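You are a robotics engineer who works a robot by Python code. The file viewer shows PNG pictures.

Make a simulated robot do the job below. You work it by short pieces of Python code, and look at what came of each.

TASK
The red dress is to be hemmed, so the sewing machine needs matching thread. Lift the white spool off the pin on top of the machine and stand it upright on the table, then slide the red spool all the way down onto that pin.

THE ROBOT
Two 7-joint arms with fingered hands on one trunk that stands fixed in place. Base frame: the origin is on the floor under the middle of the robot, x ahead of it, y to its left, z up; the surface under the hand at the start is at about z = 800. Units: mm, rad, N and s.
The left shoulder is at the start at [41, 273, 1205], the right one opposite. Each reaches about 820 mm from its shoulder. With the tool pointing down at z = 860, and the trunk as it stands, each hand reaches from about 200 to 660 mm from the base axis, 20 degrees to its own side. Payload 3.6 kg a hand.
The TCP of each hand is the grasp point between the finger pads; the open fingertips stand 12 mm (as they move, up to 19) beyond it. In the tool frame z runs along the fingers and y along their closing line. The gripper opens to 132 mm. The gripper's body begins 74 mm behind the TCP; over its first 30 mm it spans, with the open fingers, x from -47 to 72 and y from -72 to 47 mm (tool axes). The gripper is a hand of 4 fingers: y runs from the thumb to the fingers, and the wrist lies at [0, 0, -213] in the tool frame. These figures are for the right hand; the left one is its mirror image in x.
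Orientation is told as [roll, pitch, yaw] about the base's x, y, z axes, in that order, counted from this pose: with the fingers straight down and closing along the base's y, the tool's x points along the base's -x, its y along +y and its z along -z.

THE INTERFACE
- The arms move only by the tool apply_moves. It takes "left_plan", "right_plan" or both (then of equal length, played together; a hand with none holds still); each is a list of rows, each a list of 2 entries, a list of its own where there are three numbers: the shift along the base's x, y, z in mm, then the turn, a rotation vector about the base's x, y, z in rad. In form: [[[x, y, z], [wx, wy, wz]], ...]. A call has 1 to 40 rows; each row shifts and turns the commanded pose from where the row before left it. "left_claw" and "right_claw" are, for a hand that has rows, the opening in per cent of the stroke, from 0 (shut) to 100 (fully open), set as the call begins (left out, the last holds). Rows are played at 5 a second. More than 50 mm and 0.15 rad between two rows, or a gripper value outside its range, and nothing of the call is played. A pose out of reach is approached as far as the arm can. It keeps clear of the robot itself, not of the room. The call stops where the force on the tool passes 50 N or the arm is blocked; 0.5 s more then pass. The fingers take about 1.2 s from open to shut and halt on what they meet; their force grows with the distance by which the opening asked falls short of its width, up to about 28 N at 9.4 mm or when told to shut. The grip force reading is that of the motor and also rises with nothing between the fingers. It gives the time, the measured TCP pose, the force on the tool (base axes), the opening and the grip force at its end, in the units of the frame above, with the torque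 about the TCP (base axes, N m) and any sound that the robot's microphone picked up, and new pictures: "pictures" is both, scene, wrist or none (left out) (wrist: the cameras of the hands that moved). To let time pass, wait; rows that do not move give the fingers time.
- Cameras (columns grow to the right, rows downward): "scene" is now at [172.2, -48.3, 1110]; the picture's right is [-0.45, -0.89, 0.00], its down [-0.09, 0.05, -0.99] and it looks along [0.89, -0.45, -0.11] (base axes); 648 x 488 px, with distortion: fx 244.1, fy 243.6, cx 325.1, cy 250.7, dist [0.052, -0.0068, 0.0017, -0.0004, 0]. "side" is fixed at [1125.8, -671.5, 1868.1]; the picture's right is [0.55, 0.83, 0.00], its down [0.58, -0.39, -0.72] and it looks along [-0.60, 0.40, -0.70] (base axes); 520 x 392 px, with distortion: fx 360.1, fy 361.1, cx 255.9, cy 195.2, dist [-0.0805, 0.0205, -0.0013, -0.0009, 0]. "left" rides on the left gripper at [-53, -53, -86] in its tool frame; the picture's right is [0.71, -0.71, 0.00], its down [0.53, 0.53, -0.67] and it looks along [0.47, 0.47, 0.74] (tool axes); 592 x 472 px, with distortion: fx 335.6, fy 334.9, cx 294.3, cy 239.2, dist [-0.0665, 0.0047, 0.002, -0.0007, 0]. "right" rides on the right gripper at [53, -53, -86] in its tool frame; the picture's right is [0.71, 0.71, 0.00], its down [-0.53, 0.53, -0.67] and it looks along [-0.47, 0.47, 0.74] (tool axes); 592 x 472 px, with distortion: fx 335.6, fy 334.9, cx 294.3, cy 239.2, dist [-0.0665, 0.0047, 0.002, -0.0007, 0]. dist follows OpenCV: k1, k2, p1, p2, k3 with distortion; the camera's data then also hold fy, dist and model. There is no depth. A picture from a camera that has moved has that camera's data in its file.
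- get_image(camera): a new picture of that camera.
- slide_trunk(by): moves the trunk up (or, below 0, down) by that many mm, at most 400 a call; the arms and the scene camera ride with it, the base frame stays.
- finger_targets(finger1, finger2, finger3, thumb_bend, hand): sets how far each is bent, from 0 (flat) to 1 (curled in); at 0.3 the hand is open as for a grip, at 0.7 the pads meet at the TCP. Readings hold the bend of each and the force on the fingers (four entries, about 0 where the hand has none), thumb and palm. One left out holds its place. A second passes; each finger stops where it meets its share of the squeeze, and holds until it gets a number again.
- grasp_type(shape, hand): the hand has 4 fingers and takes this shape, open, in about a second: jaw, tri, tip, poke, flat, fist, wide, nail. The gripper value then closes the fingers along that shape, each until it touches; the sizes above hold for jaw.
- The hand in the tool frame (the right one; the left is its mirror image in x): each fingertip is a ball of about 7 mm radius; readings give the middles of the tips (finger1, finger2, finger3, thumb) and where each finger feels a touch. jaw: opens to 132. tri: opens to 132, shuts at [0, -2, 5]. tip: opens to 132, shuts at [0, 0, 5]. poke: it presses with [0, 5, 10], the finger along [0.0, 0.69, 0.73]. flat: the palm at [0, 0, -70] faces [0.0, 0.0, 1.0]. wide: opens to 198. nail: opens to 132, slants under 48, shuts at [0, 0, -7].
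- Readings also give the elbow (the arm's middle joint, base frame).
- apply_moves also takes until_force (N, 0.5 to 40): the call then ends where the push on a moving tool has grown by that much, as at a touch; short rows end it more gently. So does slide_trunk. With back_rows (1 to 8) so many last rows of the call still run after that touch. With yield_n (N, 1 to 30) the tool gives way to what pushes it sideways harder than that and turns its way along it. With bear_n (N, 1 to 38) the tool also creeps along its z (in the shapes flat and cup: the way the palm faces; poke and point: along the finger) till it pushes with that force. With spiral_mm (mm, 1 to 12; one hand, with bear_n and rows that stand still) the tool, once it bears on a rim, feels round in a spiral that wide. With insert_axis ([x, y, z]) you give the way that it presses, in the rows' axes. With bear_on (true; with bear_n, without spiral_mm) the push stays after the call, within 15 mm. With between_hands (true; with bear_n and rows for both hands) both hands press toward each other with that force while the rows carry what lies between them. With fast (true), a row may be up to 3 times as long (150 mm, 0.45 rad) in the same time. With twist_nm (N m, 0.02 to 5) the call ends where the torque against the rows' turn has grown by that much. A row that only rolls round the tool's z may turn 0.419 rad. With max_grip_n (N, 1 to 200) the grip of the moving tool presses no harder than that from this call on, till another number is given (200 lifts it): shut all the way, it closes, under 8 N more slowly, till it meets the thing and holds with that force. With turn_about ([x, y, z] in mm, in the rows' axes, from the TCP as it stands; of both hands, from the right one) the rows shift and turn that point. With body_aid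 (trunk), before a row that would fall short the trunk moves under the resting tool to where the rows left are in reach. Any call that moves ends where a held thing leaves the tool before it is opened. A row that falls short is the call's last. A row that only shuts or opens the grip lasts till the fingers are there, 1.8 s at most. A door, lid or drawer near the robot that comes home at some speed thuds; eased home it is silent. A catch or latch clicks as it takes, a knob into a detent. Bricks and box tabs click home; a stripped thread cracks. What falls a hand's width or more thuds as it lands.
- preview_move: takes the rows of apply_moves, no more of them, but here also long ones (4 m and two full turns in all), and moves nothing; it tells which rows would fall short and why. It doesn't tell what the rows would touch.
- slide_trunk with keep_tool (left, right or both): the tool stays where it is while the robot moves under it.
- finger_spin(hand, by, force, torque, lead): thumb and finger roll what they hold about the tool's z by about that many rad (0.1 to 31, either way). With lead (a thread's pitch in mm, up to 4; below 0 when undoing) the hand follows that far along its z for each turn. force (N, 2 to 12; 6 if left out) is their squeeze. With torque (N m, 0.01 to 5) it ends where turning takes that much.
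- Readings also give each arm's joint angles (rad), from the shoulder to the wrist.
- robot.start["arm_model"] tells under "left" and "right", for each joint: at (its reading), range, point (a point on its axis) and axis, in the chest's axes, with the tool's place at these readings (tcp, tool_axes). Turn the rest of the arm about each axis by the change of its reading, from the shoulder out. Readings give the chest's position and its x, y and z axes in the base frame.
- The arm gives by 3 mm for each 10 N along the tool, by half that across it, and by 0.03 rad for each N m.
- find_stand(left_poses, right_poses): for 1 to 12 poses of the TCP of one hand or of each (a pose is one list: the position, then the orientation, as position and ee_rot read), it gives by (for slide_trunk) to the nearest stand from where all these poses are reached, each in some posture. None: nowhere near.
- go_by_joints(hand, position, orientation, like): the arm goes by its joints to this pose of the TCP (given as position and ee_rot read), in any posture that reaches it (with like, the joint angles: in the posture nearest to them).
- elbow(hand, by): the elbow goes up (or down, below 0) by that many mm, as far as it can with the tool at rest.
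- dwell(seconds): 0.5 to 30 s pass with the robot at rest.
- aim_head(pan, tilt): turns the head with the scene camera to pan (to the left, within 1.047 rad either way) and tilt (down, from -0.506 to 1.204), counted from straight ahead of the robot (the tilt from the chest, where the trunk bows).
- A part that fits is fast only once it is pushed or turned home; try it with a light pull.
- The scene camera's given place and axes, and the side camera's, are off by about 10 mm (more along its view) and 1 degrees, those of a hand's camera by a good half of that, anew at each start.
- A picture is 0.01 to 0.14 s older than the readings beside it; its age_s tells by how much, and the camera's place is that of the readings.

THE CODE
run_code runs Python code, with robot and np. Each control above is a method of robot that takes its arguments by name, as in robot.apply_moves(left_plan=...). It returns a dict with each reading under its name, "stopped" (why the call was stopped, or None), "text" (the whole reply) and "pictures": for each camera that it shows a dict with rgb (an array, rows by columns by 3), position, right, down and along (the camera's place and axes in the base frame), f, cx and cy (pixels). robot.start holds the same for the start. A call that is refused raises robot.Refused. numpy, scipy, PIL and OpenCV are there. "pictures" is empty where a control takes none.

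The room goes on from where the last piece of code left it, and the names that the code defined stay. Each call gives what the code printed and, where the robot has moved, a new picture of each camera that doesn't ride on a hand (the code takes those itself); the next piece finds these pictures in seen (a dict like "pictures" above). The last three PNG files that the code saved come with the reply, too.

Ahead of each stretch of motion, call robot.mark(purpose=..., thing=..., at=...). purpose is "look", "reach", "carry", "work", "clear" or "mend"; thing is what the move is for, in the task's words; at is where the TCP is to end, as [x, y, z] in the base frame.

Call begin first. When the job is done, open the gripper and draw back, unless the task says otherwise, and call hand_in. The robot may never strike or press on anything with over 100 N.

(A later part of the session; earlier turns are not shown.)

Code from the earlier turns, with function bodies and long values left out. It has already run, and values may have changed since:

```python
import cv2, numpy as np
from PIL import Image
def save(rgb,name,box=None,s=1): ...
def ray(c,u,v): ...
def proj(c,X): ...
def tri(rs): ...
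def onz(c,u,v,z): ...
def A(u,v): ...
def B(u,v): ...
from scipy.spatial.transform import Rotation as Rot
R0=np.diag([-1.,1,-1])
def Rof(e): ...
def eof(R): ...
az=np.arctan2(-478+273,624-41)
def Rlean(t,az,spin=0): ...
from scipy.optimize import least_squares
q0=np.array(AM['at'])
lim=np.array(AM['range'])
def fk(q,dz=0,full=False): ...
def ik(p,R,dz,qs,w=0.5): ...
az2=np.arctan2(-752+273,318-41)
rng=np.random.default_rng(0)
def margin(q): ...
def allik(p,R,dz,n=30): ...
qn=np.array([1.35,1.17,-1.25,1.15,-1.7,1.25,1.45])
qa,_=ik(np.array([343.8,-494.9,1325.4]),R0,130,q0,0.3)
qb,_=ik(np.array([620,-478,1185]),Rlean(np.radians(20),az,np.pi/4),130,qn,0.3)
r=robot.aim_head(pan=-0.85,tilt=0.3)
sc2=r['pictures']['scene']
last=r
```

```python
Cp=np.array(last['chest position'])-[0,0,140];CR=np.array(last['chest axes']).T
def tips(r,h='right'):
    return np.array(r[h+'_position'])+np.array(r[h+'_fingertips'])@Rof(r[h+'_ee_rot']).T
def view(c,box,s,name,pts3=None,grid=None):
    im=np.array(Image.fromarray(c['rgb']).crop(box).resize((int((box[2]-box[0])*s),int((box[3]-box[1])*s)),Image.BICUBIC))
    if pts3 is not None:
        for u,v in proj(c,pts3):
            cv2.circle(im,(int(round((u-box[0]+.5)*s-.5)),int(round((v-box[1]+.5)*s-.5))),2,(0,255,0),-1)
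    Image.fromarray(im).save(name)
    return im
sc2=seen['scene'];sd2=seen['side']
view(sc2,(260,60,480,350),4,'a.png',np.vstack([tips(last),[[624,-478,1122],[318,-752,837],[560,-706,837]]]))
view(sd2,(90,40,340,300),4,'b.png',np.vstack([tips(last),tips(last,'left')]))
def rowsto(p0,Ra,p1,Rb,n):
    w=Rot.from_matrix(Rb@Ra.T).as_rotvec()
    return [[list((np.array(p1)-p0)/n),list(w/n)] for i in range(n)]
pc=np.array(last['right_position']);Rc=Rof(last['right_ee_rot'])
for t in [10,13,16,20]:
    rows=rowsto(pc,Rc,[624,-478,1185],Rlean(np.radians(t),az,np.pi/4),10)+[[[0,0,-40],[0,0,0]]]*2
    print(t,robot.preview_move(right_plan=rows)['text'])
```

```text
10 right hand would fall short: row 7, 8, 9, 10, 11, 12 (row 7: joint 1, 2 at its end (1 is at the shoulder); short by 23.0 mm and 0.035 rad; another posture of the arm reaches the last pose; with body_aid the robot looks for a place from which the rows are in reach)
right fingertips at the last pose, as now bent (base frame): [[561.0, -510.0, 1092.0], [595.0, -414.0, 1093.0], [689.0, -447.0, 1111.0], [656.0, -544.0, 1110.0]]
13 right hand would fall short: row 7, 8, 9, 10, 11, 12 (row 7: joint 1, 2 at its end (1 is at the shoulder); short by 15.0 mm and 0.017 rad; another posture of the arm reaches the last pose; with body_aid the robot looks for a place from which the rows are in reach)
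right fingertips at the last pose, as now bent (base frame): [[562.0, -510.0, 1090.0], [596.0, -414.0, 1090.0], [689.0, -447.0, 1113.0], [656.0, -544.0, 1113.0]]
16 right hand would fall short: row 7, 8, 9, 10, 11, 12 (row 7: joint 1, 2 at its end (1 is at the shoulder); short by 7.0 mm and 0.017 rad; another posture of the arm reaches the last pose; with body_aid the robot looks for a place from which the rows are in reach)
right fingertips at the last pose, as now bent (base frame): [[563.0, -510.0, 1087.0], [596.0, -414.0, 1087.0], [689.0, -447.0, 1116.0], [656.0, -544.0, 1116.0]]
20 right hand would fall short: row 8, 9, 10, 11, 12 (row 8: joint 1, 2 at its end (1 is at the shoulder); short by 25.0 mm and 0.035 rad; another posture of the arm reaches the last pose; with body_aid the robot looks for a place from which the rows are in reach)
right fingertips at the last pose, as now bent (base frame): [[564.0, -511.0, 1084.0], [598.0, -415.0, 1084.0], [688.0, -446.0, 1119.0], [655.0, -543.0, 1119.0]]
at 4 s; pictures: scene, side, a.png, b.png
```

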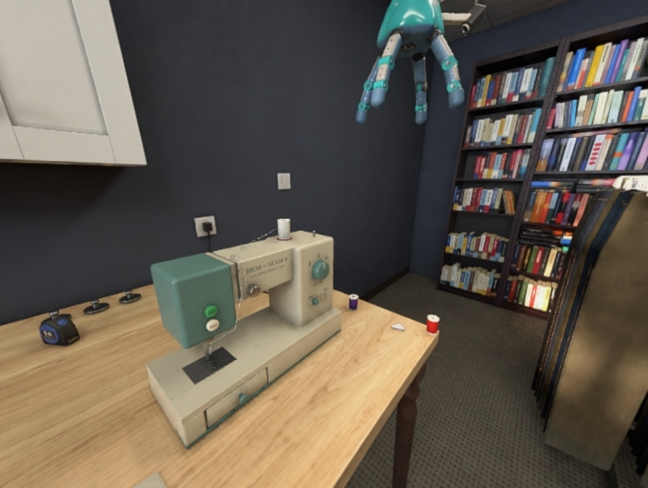

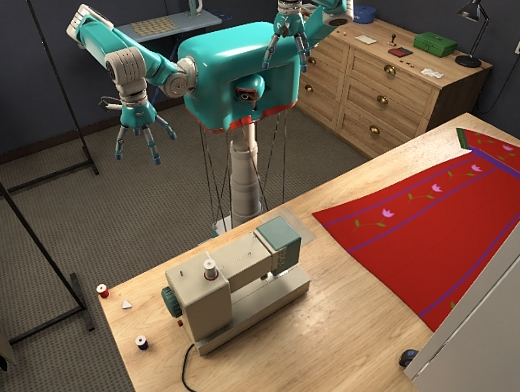

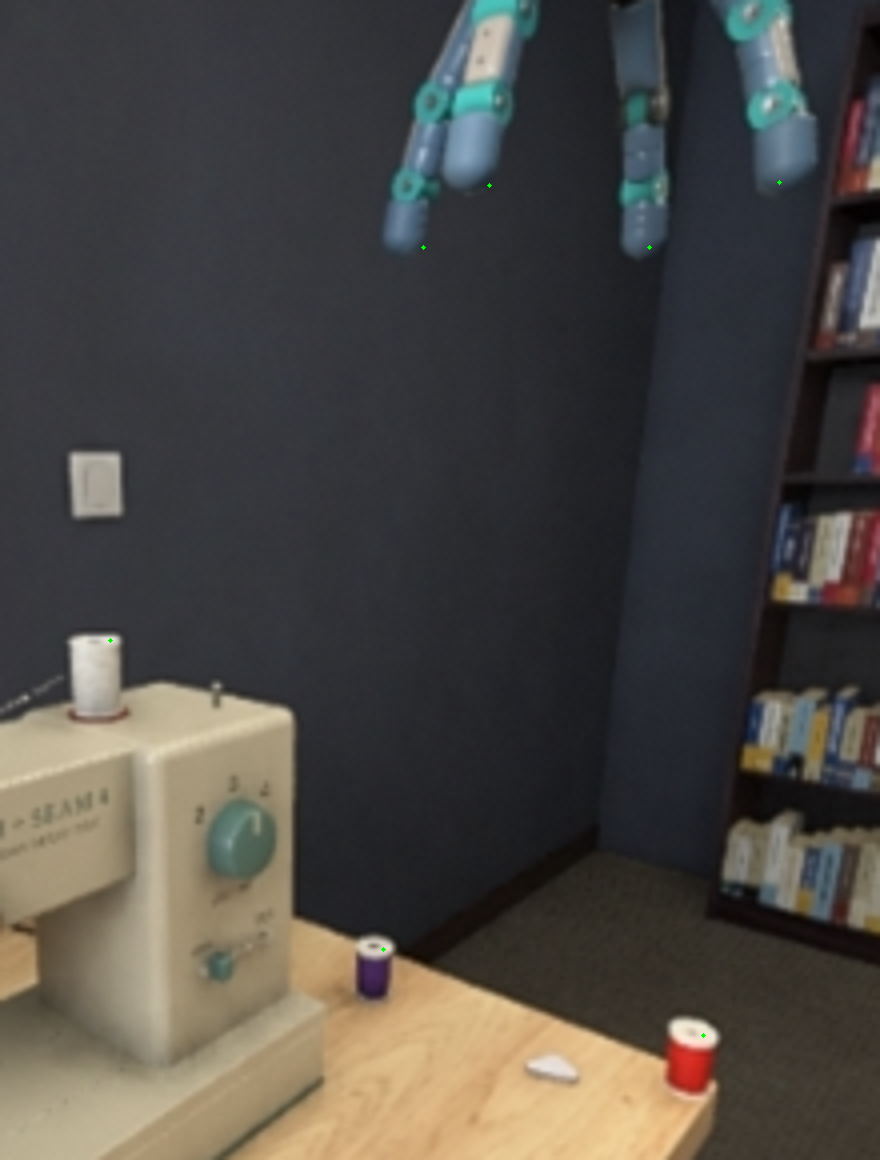

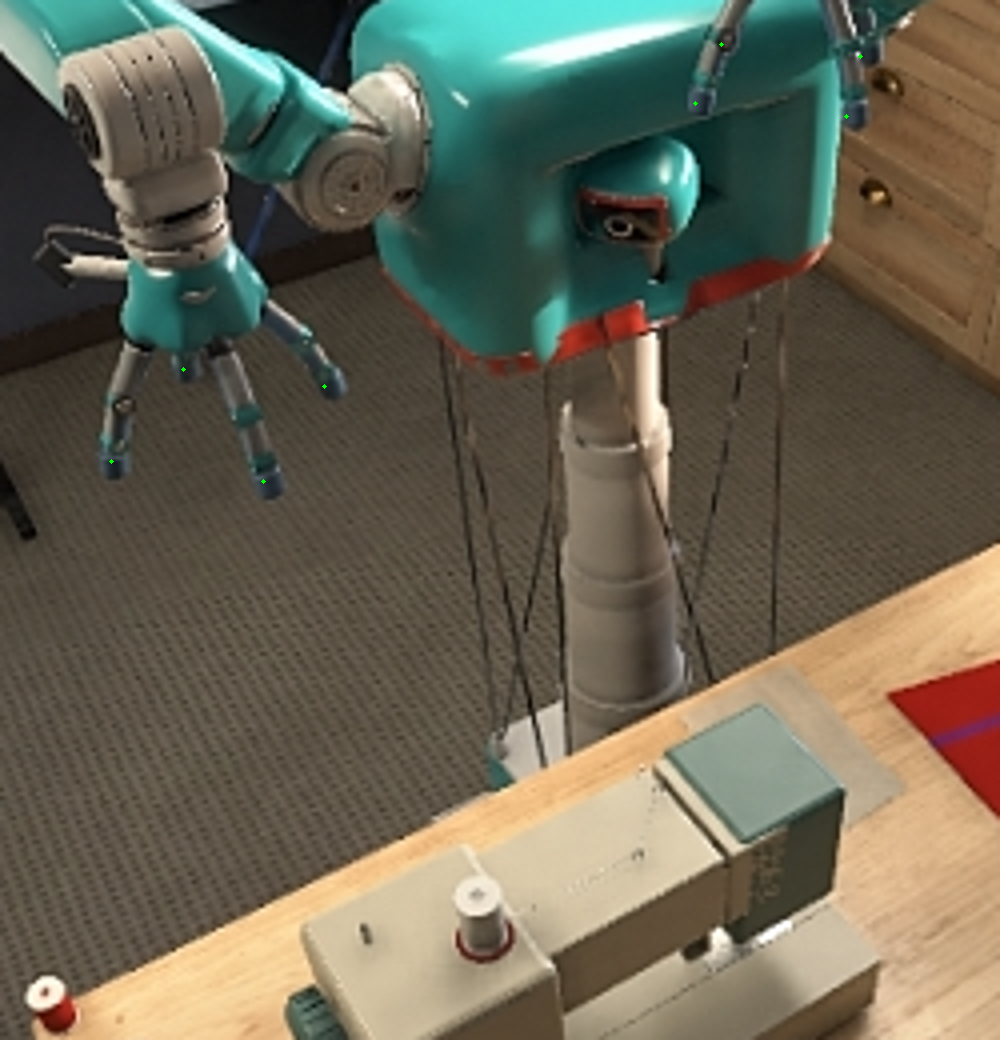

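```python
qc=np.array(last['right_joint angles'])
print(fk(qc,140)[0],last['right_position'])
for q4 in [0.05,0.2,0.3,0.4,0.5,0.7,0.9]:
    q=qn.copy();q[3]=q4;J=fk(q,140,True)[2];print(q4,np.linalg.norm(J[5]-J[1]).round(1),end='; ')
print()
for t in [10,12,14]:
  for p in [[624,-474,1105],[640,-480,1105],[624,-474,1200],[640,-480,1180]]:
    q,e=ik(np.array(p),Rlean(np.radians(t),az,np.pi/4),140,qn,0.1);print(t,p,q,round(e,1))
RG=Rlean(np.radians(12),az,np.pi/4)
qb,_=ik(np.array([620,-474,1200]),RG,140,qn,0.1)
for s in np.linspace(0,1,11):
    p,R,J=fk(qc+(qb-qc)*s,140,True);T=p+np.array(last['right_fingertips'])@R.T;print(p,R[:,2],J[3],T[:,2].min().round())
```

```text
[ 341.98 -493.42 1326.93] [342.4, -493.6, 1324.9]
0.05 601.2; 0.2 602.8; 0.3 602.0; 0.4 599.6; 0.5 595.8; 0.7 583.7; 0.9 565.7; 
10 [624, -474, 1105] [ 1.33  0.95 -1.25  0.75 -1.6   1.37  1.2 ] 0.0
10 [640, -480, 1105] [ 1.37  0.82 -1.23  0.48 -1.61  1.37  1.06] 0.0
10 [624, -474, 1200] [ 1.49  0.96 -1.24  0.69 -1.59  1.54  1.16] 0.0
10 [640, -480, 1180] [ 1.5   0.83 -1.23  0.42 -1.62  1.5   1.01] 0.0
12 [624, -474, 1105] [ 1.32  0.98 -1.25  0.83 -1.61  1.33  1.25] 0.0
12 [640, -480, 1105] [ 1.35  0.88 -1.24  0.62 -1.62  1.34  1.13] 0.0
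12 [624, -474, 1200] [ 1.48  1.01 -1.24  0.78 -1.6   1.5   1.21] 0.0
12 [640, -480, 1180] [ 1.47  0.9  -1.23  0.58 -1.61  1.47  1.1 ] 0.0
14 [624, -474, 1105] [ 1.31  1.02 -1.26  0.91 -1.63  1.29  1.29] 0.0
14 [640, -480, 1105] [ 1.33  0.93 -1.25  0.72 -1.63  1.3   1.19] 0.0
14 [624, -474, 1200] [ 1.47  1.04 -1.24  0.86 -1.61  1.47  1.25] 0.0
14 [640, -480, 1180] [ 1.46  0.95 -1.24  0.69 -1.62  1.43  1.16] 0.0
[ 341.98 -493.42 1326.93] [-0. -0. -1.] [  52.49 -497.57 1539.51] 1321.0
[ 347.7  -542.72 1326.67] [ 0.11  0.05 -0.99] [  37.54 -527.3  1509.14] 1314.0
[ 355.82 -583.   1311.57] [ 0.19  0.1  -0.98] [  34.66 -551.94 1474.08] 1294.0
[ 370.36 -610.78 1285.08] [ 0.24  0.14 -0.96] [  44.22 -570.13 1437.82] 1265.0
[ 393.24 -623.97 1252.47] [ 0.26  0.18 -0.95] [  65.46 -580.68 1403.85] 1231.0
[ 424.16 -622.25 1219.56] [ 0.25  0.21 -0.95] [  96.57 -582.69 1375.32] 1198.0
[ 461.22 -607.06 1191.69] [ 0.23  0.21 -0.95] [ 134.87 -575.61 1354.78] 1170.0
[ 501.72 -581.22 1173.16] [ 0.21  0.19 -0.96] [ 177.04 -559.32 1343.94] 1153.0
[ 543.03 -548.29 1167.02] [ 0.18  0.14 -0.97] [ 219.47 -534.13 1343.55] 1147.0
[ 583.02 -511.71 1175.42] [ 0.18  0.05 -0.98] [ 258.54 -500.77 1353.34] 1158.0
[ 620. -474. 1200.] [ 0.2  -0.07 -0.98] [ 290.98 -460.36 1372.13] 1184.0
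at 4 s; pictures: none, as the robot has not moved
```

```python
robot.mark(purpose="reach",thing="white spool",at=[624,-474,1108])
r=robot.go_by_joints(hand='right',position=[622,-474,1200],orientation=[float(x) for x in eof(RG)],like=[float(x) for x in qb])
def show(r,h='right'):
    print('stopped',r['stopped'],'t',r['time_s'])
    for k in ['position','ee_rot','contact_force','moment','finger_gap','grip_force','bend','finger forces','fingertips','joint angles','elbow']:
        print(' ',k,r.get(h+'_'+k))
show(r);last=r
g=robot.get_image(camera='right');print(g.keys())
h1=g['pictures']['right'];r_h1=r
view(h1,(0,0,592,472),2,'a.png',np.vstack([tips(r),[[624,-478,1122]]]));
```

```text
stopped None t 8.1
  position [622.8, -473.8, 1199.6]
  ee_rot [-0.146, -0.15, 0.46]
  contact_force [0.1, -0.2, -0.7]
  moment [-0.01, -0.03, -0.01]
  finger_gap 131.9
  grip_force 0.2
  bend [0.3, 0.3, 0.3, 0.3]
  finger forces [0.0, 0.0, 0.0, 0.1, 0.0, 0.0]
  fingertips [[71.3, 0.3, 4.8], [-0.2, 72.1, 5.4], [-72.3, 0.1, 5.2], [-0.9, -72.8, 4.9]]
  joint angles [1.473, 1.019, -1.216, 0.806, -1.611, 1.511, 1.216]
  elbow [290.1, -457.2, 1371.3]
dict_keys(['stopped', 'text', 'taken', 'pictures'])
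at 8 s; pictures: scene, side, a.png
```

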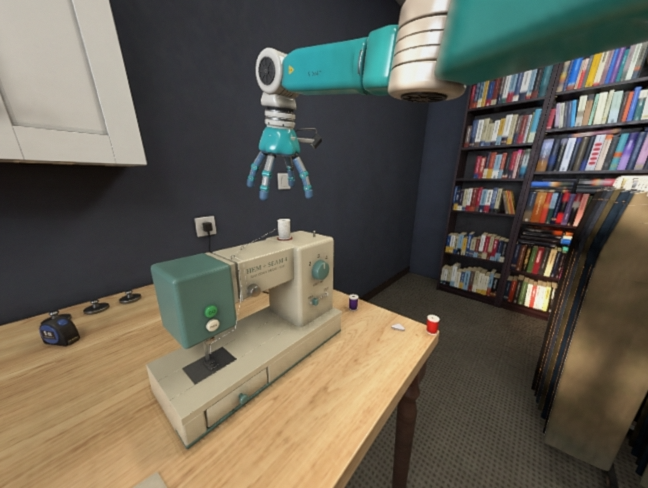

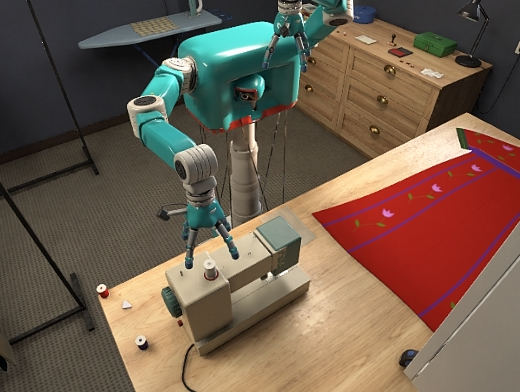

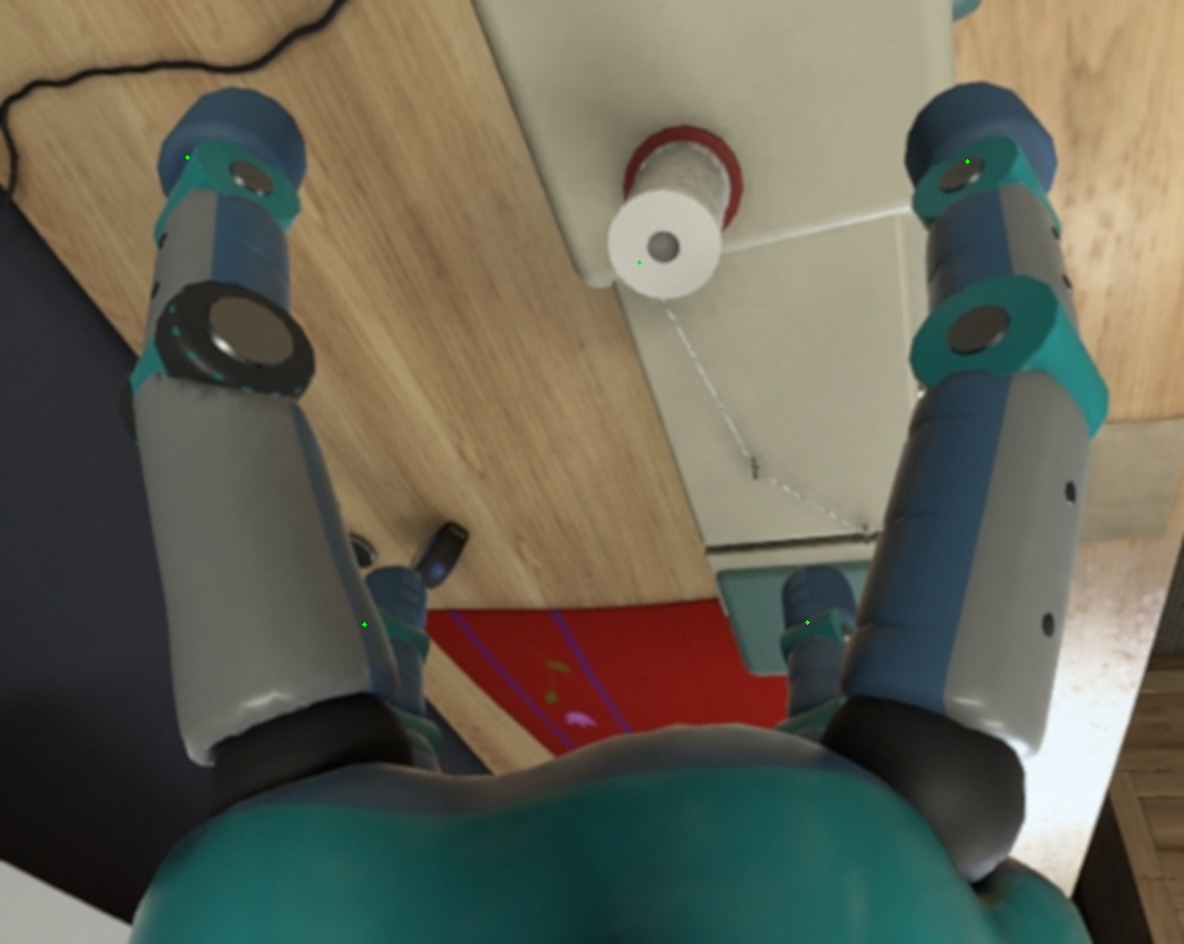

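```python
sc3=seen['scene'];sd3=seen['side']
view(sc3,(230,150,340,260),9,'a.png',np.vstack([tips(last)]))
view(sd3,(160,220,260,300),10,'b.png',np.vstack([tips(last)]))
view(h1,(280,45,400,165),8,'c.png');
```

```text
at 8 s; pictures: a.png, b.png, c.png
```

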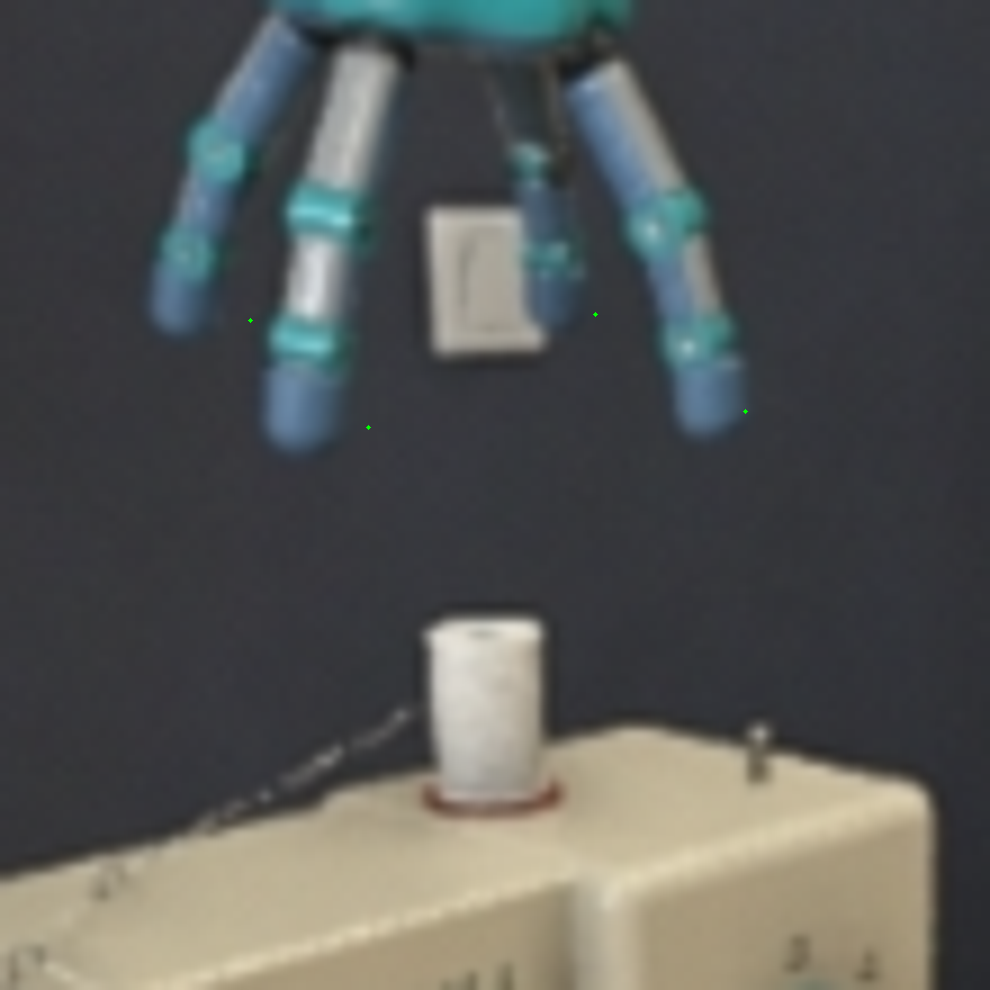

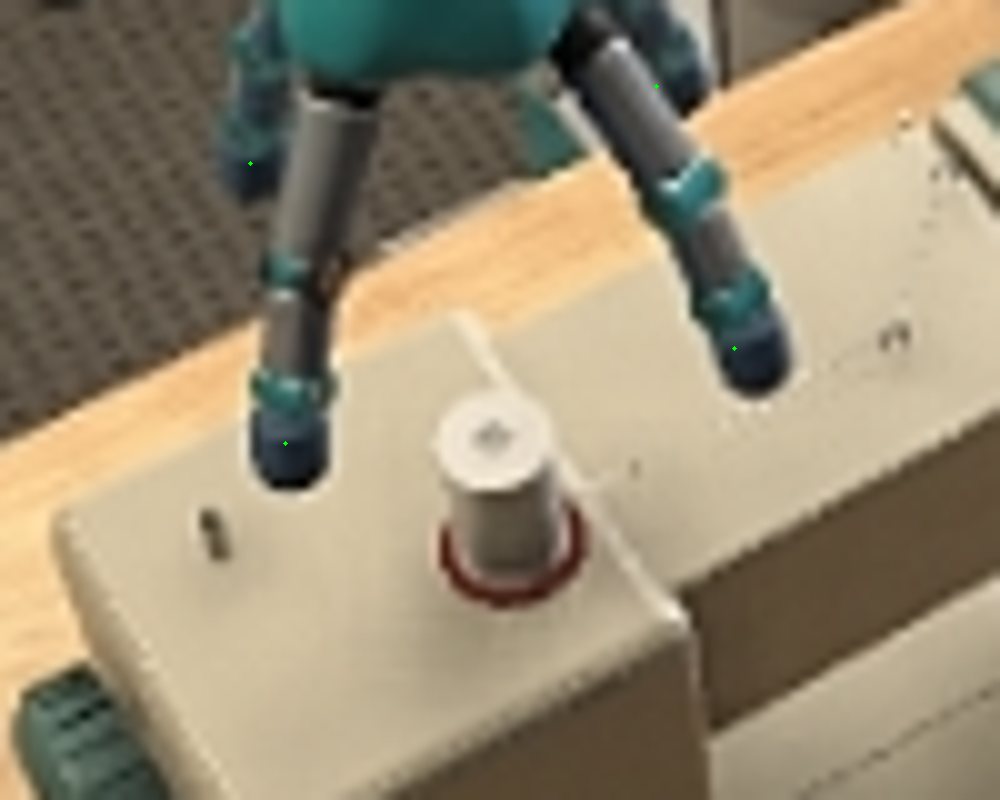

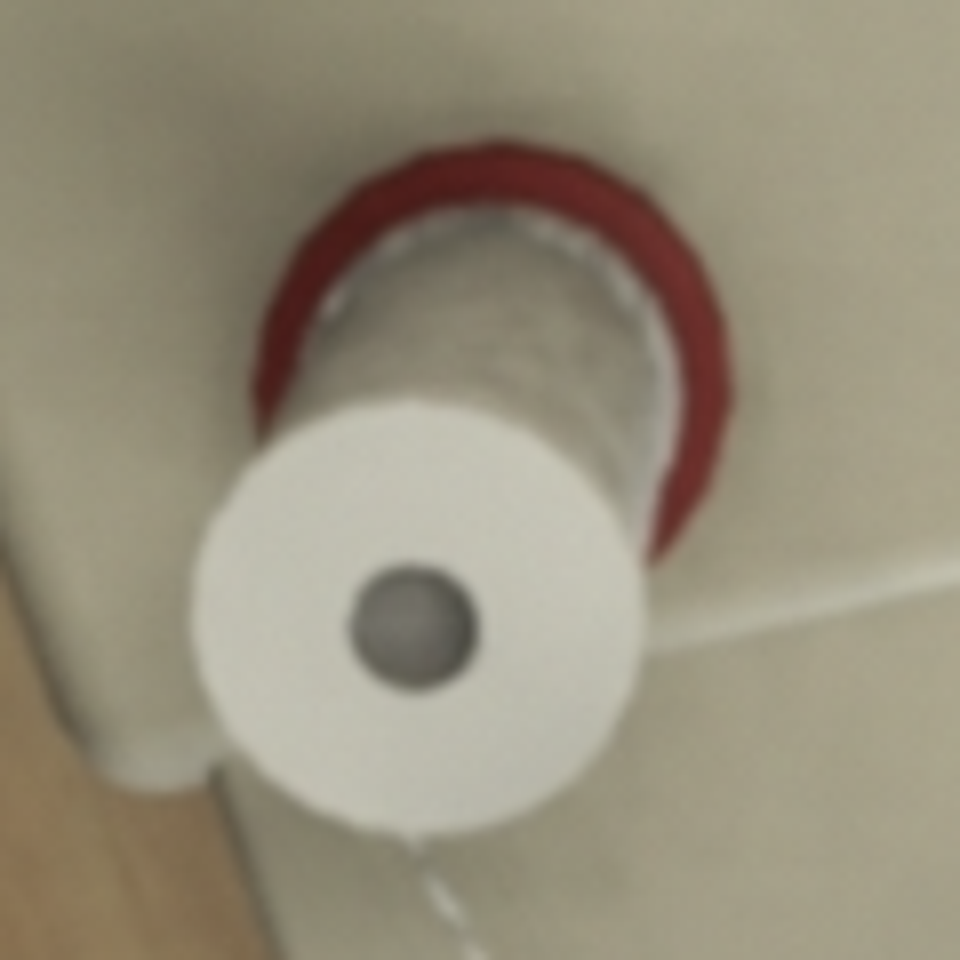

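```python
def Z(box,s): return lambda u,v:(box[0]+(u+.5)/s-.5,box[1]+(v+.5)/s-.5)
za=Z((230,150),9);zb=Z((160,220),10);zc=Z((280,45),8)
for n,a,b,c in [('top',(484,632),(492,437),(415,622)),('felt',(492,797),(514,543),(494,385))]:
    rs=[ray(sc3,*za(a[0]+56,a[1]+8)),ray(sd3,*zb(b[0]-12,b[1]-9))]
    X,e=tri(rs);print(n,X,np.round(e,1),'hand on z',onz(h1,*zc(*c),X[2]))
# hand camera mount from the finger blobs (symmetry about the tool axis)
def cam_tool(c,r):
    R=Rof(r['right_ee_rot']);p=np.array(r['right_position'])
    return R.T@(c['position']-p),R.T@np.stack([c['right'],c['down'],c['along']],1)
pn,Rn=cam_tool(h1,r_h1);print(pn,Rn.T)
def mkcam(c,p,R):
    d=dict(c);d['position']=p;d['right']=R[:,0];d['down']=R[:,1];d['along']=R[:,2];return d
def corr(c,x):
    R=np.stack([c['right'],c['down'],c['along']],1)
    return mkcam(c,c['position']+R@x[:3],R@Rot.from_rotvec(x[3:6]).as_matrix())
ct=mkcam(h1,pn,Rn)
obs=np.array([(981,152),(819,596),(397,596),(232,155)])/2-.25
T=np.array(last['right_fingertips'])
def f(x):
    D=np.array([[1,0,0],[0,1,0],[-1,0,0],[0,-1,0]])
    Q=T+D*x[6]+[0,0,x[7]]
    return np.r_[(proj(corr(ct,x),Q)-obs).ravel()/1.5,x[:3]/4,x[3:6]/0.008,x[6]/3,x[7]/3]
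s=least_squares(f,np.zeros(8));print(s.x.round(4),s.x[3:6]*1000,s.fun)
xh=s.x
for n,c,z in [('top',(415,622),1120),('felt',(494,385),1075)]:
    print(n,onz(corr(h1,xh),*zc(*c),z))
```

```text
top [ 616.99 -479.16 1120.06] [0.6 0.6] hand on z [ 617.27 -480.06 1120.06]
felt [ 616.9  -478.53 1072.43] [1.2 1.2] hand on z [ 617.1  -479.57 1072.43]
[ 53.81 -52.99 -86.6 ] [[ 0.71  0.71 -0.  ]
 [-0.53  0.53 -0.67]
 [-0.47  0.47  0.75]]
[-3.39  0.66 -1.37 -0.02 -0.01  0.   -1.86  0.82] [-19.08  -8.88   4.62] [-0.86 -0.19  0.57  0.45 -1.23  1.64  1.11 -0.96 -0.85  0.16 -0.34 -2.39 -1.11  0.58 -0.62  0.27]
top [ 622.83 -477.28 1120.  ]
felt [ 622.47 -477.   1075.  ]
at 8 s; pictures: none, as the robot has not moved
```

```python
def move(p=None,R=None,n=None,step=25,d=None,ease=True,**kw):
    global last
    pc=np.array(last['right_position']);Rc=Rof(last['right_ee_rot'])
    dp=np.array(d,float) if d is not None else (np.zeros(3) if p is None else np.array(p,float)-pc)
    w=np.zeros(3) if R is None else Rot.from_matrix(R@Rc.T).as_rotvec()
    if n is None: n=int(max(1,np.ceil(np.linalg.norm(dp)/step),np.ceil(np.linalg.norm(w)/0.09)))
    s=np.linspace(0,1,n+1)
    if ease and n>2: s=0.5*s+0.5*(1-np.cos(np.pi*s))/2
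    rows=[[[float(x) for x in dp*k],[float(x) for x in w*k]] for k in np.diff(s)]
    last=robot.apply_moves(right_plan=rows,**kw);show(last);return last
r=move([617.5,-479.3,1138],n=5,right_claw=50,pictures='wrist')
h2=r['pictures']['right'];r_h2=r
view(h2,(0,0,592,472),2,'a.png',tips(r));
```

```text
stopped None t 9.6
  position [616.0, -478.3, 1138.7]
  ee_rot [-0.146, -0.15, 0.46]
  contact_force [-0.3, -0.6, 0.1]
  moment [0.01, 0.01, 0.0]
  finger_gap 64.8
  grip_force 0.1
  bend [0.52, 0.52, 0.52, 0.49]
  finger forces [0.0, 0.1, 0.1, 0.0, 0.0, 0.0]
  fingertips [[37.1, 0.3, 5.2], [0.6, 36.5, 5.1], [-37.2, -0.1, 5.0], [-0.2, -40.3, 4.9]]
  joint angles [1.353, 1.047, -1.22, 0.906, -1.616, 1.4, 1.265]
  elbow [281.6, -473.8, 1342.7]
at 10 s; pictures: scene, side, a.png
```

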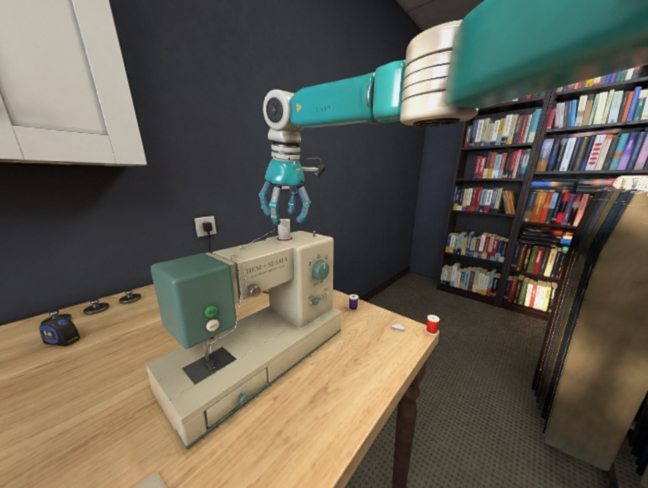

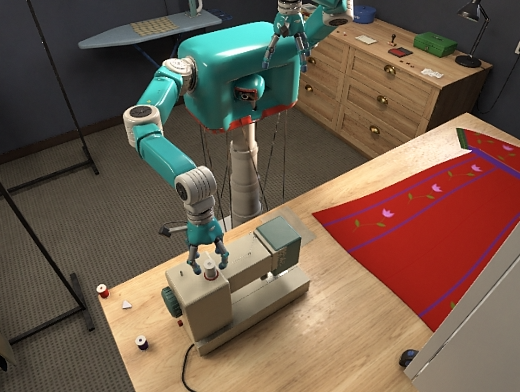

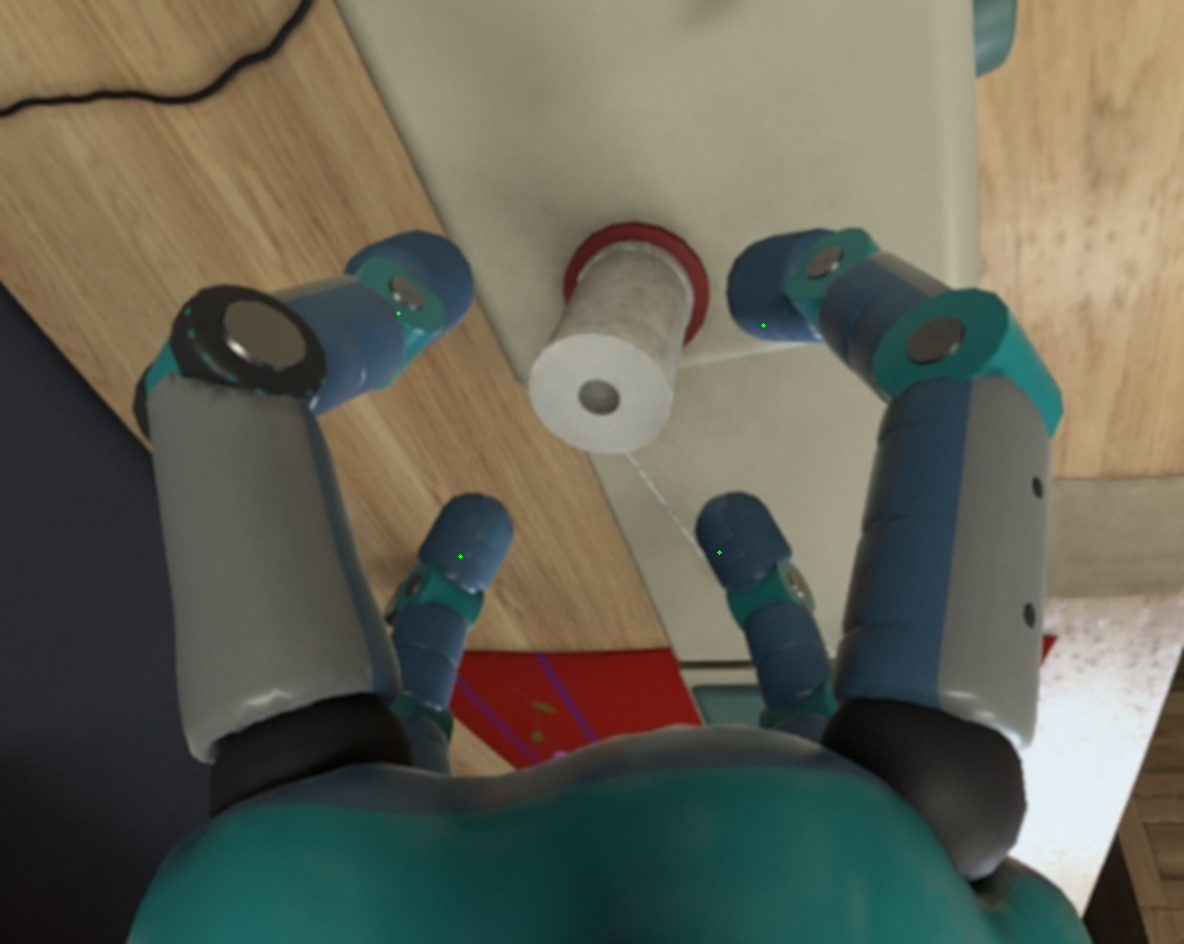

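```python
sc4=seen['scene'];sd4=seen['side']
view(sc4,(245,170,325,250),12,'a.png',tips(last))
view(h2,(160,100,430,310),4.5,'b.png')
view(sd4,(175,235,245,295),14,'c.png',tips(last));
```

```text
at 10 s; pictures: a.png, b.png, c.png
```

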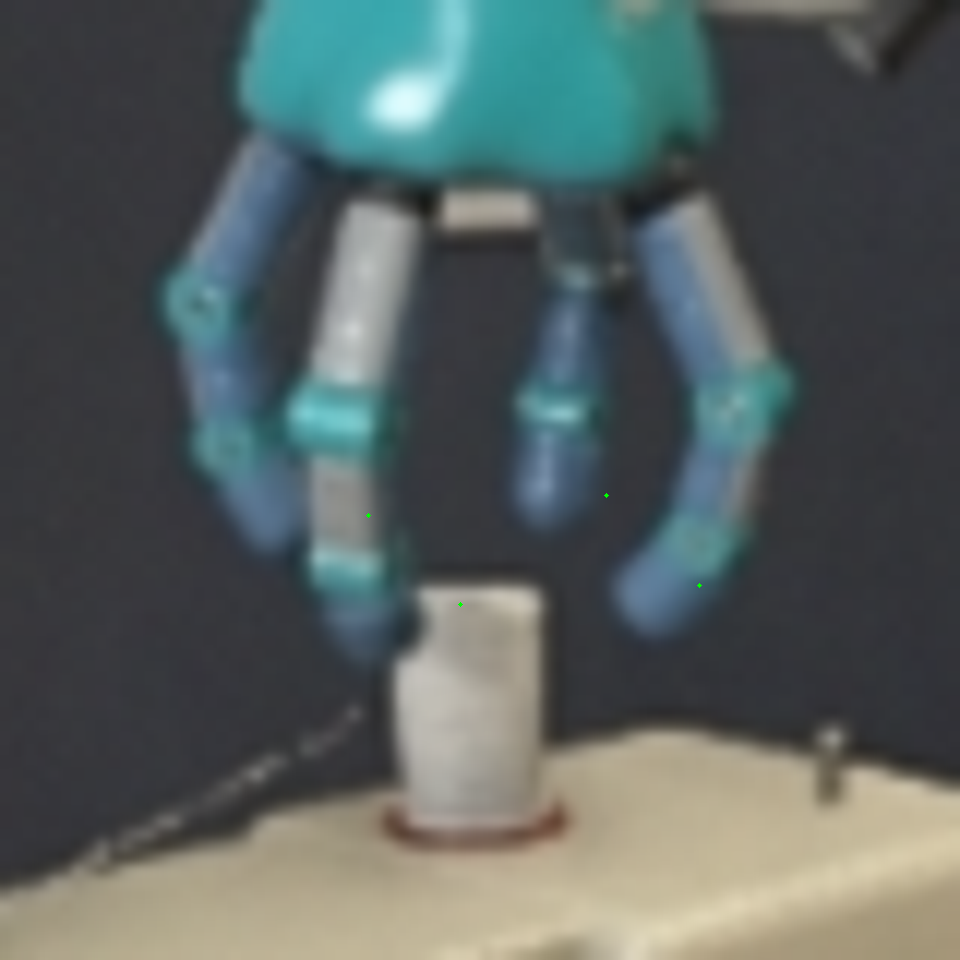

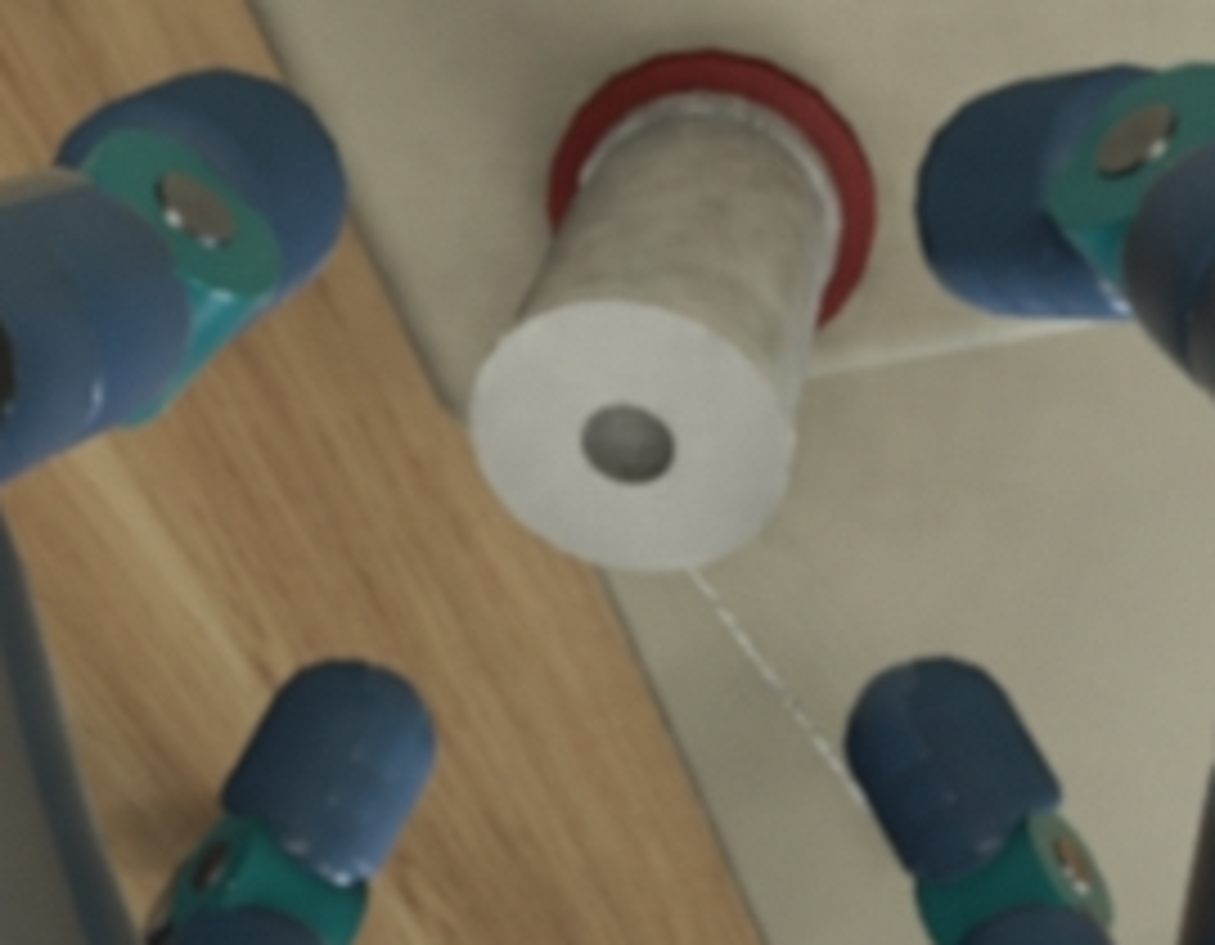

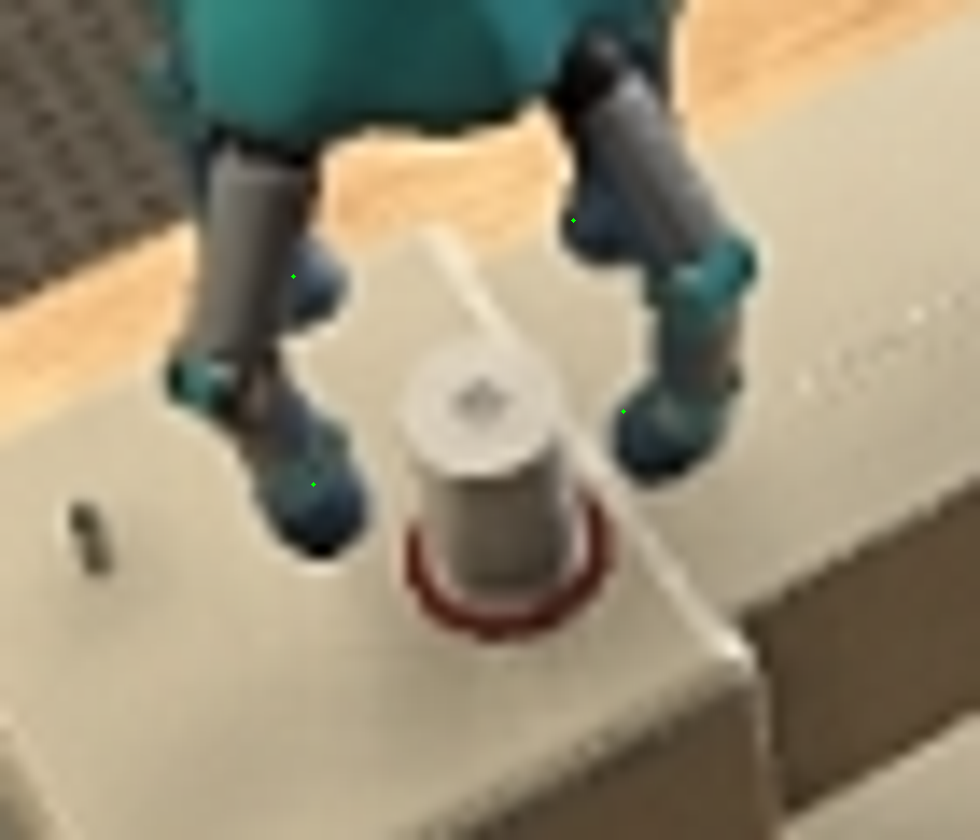

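```python
zh=Z((160,100),4.5);zs=Z((245,170),12);zd=Z((175,235),14)
D4=np.array([[1,0,0],[0,1,0],[-1,0,0],[0,-1,0.]])
def vtips(r,a,b):
    return np.array(r['right_position'])+(np.array(r['right_fingertips'])+D4*a+[0,0,b])@Rof(r['right_ee_rot']).T
def F(x):
    xh,xs,xd=x[:6],x[6:12],x[12:18];a,b=x[18:20];top=x[20:23];felt=np.r_[x[23:26]]
    o=[]
    def add(c,xx,X,uv,sig): o.append(((proj(corr(c,xx),X)-np.array(uv))/sig).ravel())
    add(h2,xh,vtips(r_h2,a,b),[zh(1037,198),zh(933,743),zh(349,746),zh(225,188)],1.5)
    add(h2,xh,[top,felt],[zh(628,443),zh(712,205)],0.7)
    add(h1,xh,[top,felt],[zc(415,626),zc(494,385)],0.7)
    add(sc4,xs,vtips(r_h2,a,b),[zs(655,598),zs(368,623),zs(272,515),zs(548,490)],0.6)
    add(sc4,xs,[top,felt],[zs(466,603),zs(476,823)],0.3)
    add(sd4,xd,vtips(r_h2,a,b),[zd(305,285),zd(600,225),zd(657,438),zd(320,512)],0.6)
    add(sd4,xd,[top,felt],[zd(479,402),zd(510,548)],0.3)
    o+= [xh[:3]/3.5,xh[3:]/0.007,xs[:3]/8,xs[3:]/0.015,xd[:3]/8,xd[3:]/0.015,[a/3,b/3],(top-felt)[:2]/1.0]
    return np.concatenate(o)
x0=np.r_[np.zeros(20),618,-480,1120,618,-480,1073]
s=least_squares(F,x0);xb=s.x
print(xb[:3],xb[3:6]*1000,xb[6:9],xb[9:12]*1000,xb[12:15],xb[15:18]*1000,xb[18:])
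print(s.fun.round(1))
cov=np.linalg.inv(s.jac.T@s.jac);print(np.sqrt(np.diag(cov))[18:])
```

```text
[-1.76  2.59 -6.25] [  0.33 -10.02  -3.04] [ 6.11 -2.46 11.18] [-5.77  9.47  2.6 ] [ 2.68 -2.44 -0.89] [-3.78 -5.62  4.19] [   3.28    4.62  620.59 -480.51 1119.93  620.65 -480.69 1072.44]
[ 0.4  1.5  0.1 -0.3 -0.3  0.1 -0.9 -1.1  0.8  0.   1.   0.3 -0.8 -0.7 -1.   0.2 -0.9 -0.1  1.7 -0.3  1.3  0.7 -0.3  0.9 -0.8 -0.7 -0.2  0.  -0.4  0.1  0.5
 -0.2  0.3 -0.8  0.6 -0.1  0.4 -0.1 -1.   0.6 -0.5  0.7 -1.8  0.  -1.4 -0.4  0.8 -0.3  1.4 -0.4  0.6  0.2  0.3 -0.3 -0.1 -0.3 -0.4  0.3  1.1  1.5 -0.1  0.2]
[0.51 2.28 0.6  0.51 2.32 0.67 0.58 2.49]
at 10 s; pictures: none, as the robot has not moved
```

```python
robot.mark(purpose="reach",thing="white spool",at=[619.6,-480.3,1108])
r=move([619.6,-480.3,1108],n=3)
r=robot.apply_moves(right_plan=[[[0,0,0],[0,0,0]]],right_claw=0,max_grip_n=10,pictures='wrist');last=r;show(r);print(r['text'])
h3=r['pictures']['right'];r_h3=r
view(h3,(0,0,592,472),2,'a.png');
```

```text
stopped None t 10.6
  position [620.5, -482.5, 1106.3]
  ee_rot [-0.147, -0.147, 0.457]
  contact_force [0.2, -0.3, -0.2]
  moment [0.02, -0.03, -0.01]
  finger_gap 65.5
  grip_force 0.0
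  bend [0.5, 0.5, 0.5, 0.5]
  finger forces [0.1, 0.0, 0.1, 0.0, 0.0, 0.1]
  fingertips [[39.2, 0.3, 5.7], [-0.1, 39.3, 5.3], [-39.3, 0.7, 6.1], [-0.5, -40.5, 4.9]]
  joint angles [1.307, 1.005, -1.225, 0.85, -1.625, 1.342, 1.239]
  elbow [291.9, -468.7, 1326.9]
stopped None t 12.7
  position [619.3, -482.2, 1105.6]
  ee_rot [-0.147, -0.146, 0.459]
  contact_force [-0.3, 0.7, 0.8]
  moment [0.05, 0.01, 0.01]
  finger_gap 24.7
  grip_force 9.9
  bend [0.62, 0.62, 0.63, 0.62]
  finger forces [9.2, 9.3, 9.1, 0.0, 7.8, 0.0]
  fingertips [[18.8, -0.3, 5.8], [-0.1, 18.0, 6.1], [-18.9, 0.3, 4.9], [0.4, -19.2, 5.4]]
  joint angles [1.306, 1.009, -1.225, 0.857, -1.623, 1.342, 1.243]
  elbow [287.4, -468.6, 1324.8]
time_s: 12.7
left_position: [349.9, -56.7, 1449.2]
left_ee_rot: [0.0, 0.002, 0.001]
left_contact_force: [0.2, -0.4, 0.4]
left_mean force: [-0.14, -0.08, 0.15]
left_moment: [0.02, 0.02, -0.01]
left_finger_gap: 131.9
left_grip_force: 0.1
left_shape: jaw
left_bend: [0.3, 0.3, 0.3, 0.3]
left_finger forces: [0.1, 0.0, 0.0, 0.0, 0.0, 0.0]
left_fingertips: [[-73.3, -0.1, 5.0], [0.7, 73.0, 5.4], [72.9, 0.2, 5.2], [0.0, -73.1, 5.1]]
left_joint angles: [2.222, 0.3, -1.038, 1.002, -1.094, 2.007, -0.188]
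left_elbow: [275.1, 192.7, 1530.6]
right_position: [619.3, -482.2, 1105.6]
right_ee_rot: [-0.147, -0.146, 0.459]
right_contact_force: [-0.3, 0.7, 0.8]
right_mean force: [-0.22, 0.13, 0.07]
right_moment: [0.05, 0.01, 0.01]
right_finger_gap: 24.7
right_grip_force: 9.9
right_shape: jaw
right_bend: [0.62, 0.62, 0.63, 0.62]
right_finger forces: [9.2, 9.3, 9.1, 0.0, 7.8, 0.0]
right_fingertips: [[18.8, -0.3, 5.8], [-0.1, 18.0, 6.1], [-18.9, 0.3, 4.9], [0.4, -19.2, 5.4]]
right_touch: [[14.6, 0.9, 6.0], [-0.1, 14.7, 4.9], [-14.4, 0.1, 4.5], [-0.2, -15.0, 4.6]]
right_joint angles: [1.306, 1.009, -1.225, 0.857, -1.623, 1.342, 1.243]
right_elbow: [287.4, -468.6, 1324.8]
right joints allow a turn about the tool's z of: [1.745, -4.189]
trunk travel left (down, up): [-590.0, 86.0]
chest position: [1.0, 0.1, 1313.0]
chest axes: [[1.0, 0.0, -0.0026], [0.0, 1.0, 0.0], [0.0026, 0.0, 1.0]]
head pan, tilt: [-0.85, 0.3]
at 13 s; pictures: scene, side, a.png
```

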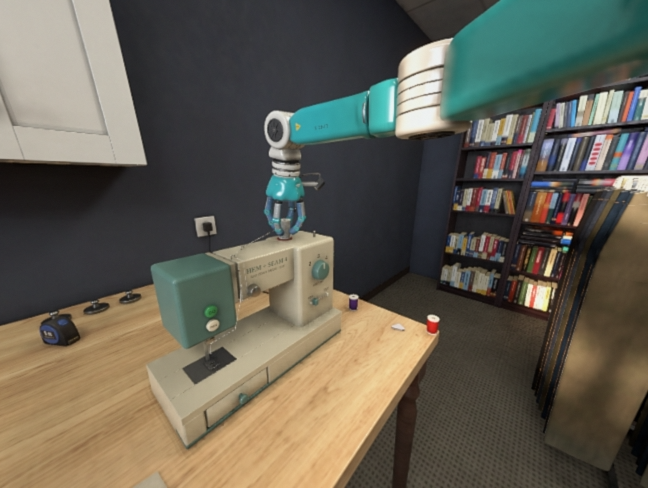

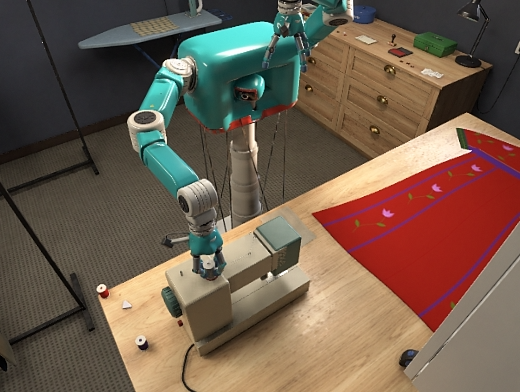

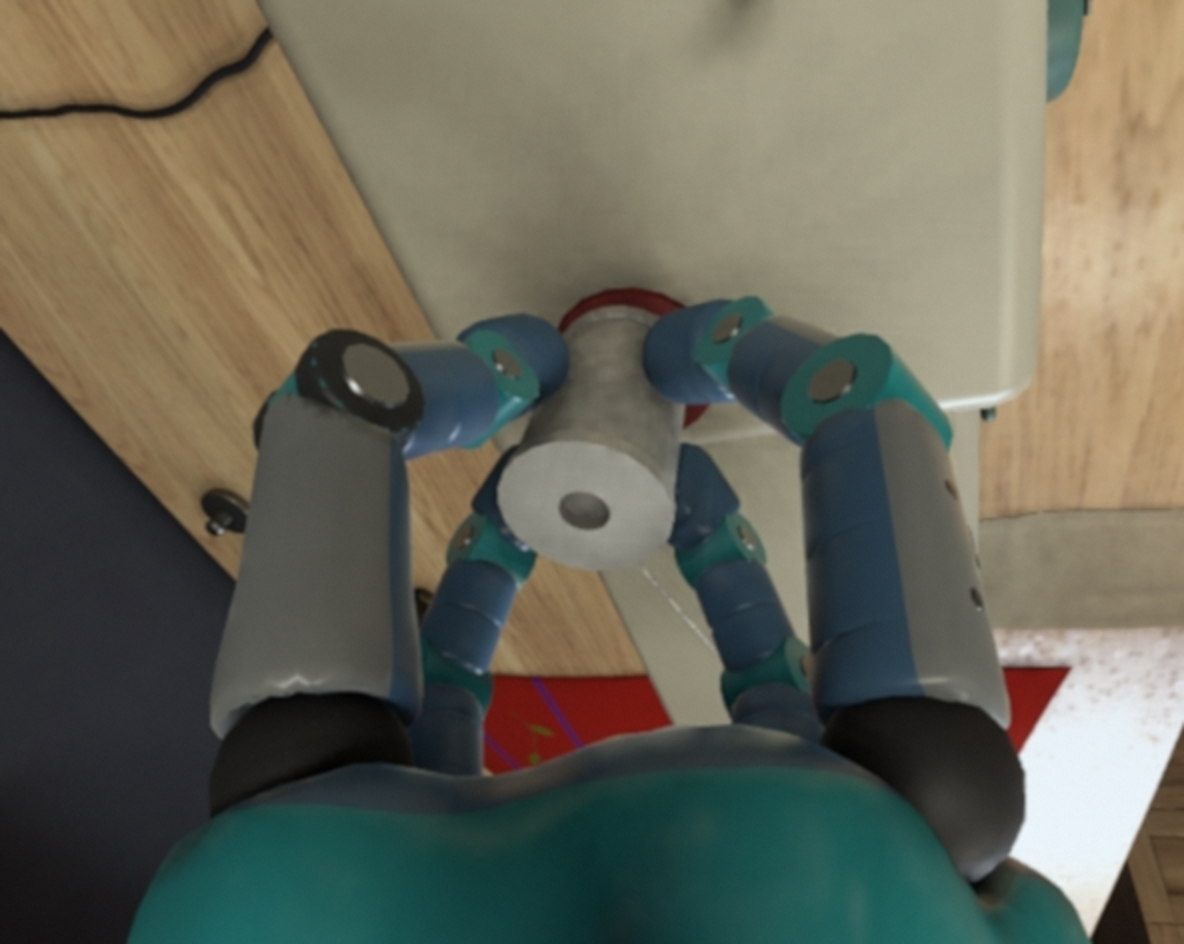

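```python
sc5=seen['scene'];sd5=seen['side']
robot.mark(purpose="carry",thing="white spool",at=[385,-590,830])
r=move(d=[0,0,75],n=8,until_force=10,pictures='both')
h4=r['pictures']['right'];r_h4=r
view(h4,(0,0,592,472),2,'a.png');
view(r['pictures']['scene'],(245,160,325,250),10,'b.png');
```

```text
stopped None t 16.2
  position [620.7, -481.2, 1183.0]
  ee_rot [-0.148, -0.148, 0.457]
  contact_force [0.3, -0.5, 0.3]
  moment [-0.03, 0.02, 0.02]
  finger_gap 24.5
  grip_force 9.9
  bend [0.62, 0.62, 0.63, 0.62]
  finger forces [9.4, 9.0, 9.1, 0.1, 8.2, 0.1]
  fingertips [[18.8, -0.3, 5.8], [-0.1, 18.0, 6.1], [-18.9, 0.3, 4.9], [0.4, -19.2, 5.4]]
  joint angles [1.435, 1.033, -1.213, 0.827, -1.611, 1.482, 1.216]
  elbow [292.0, -466.2, 1361.3]
at 16 s; pictures: scene, side, a.png, b.png
```

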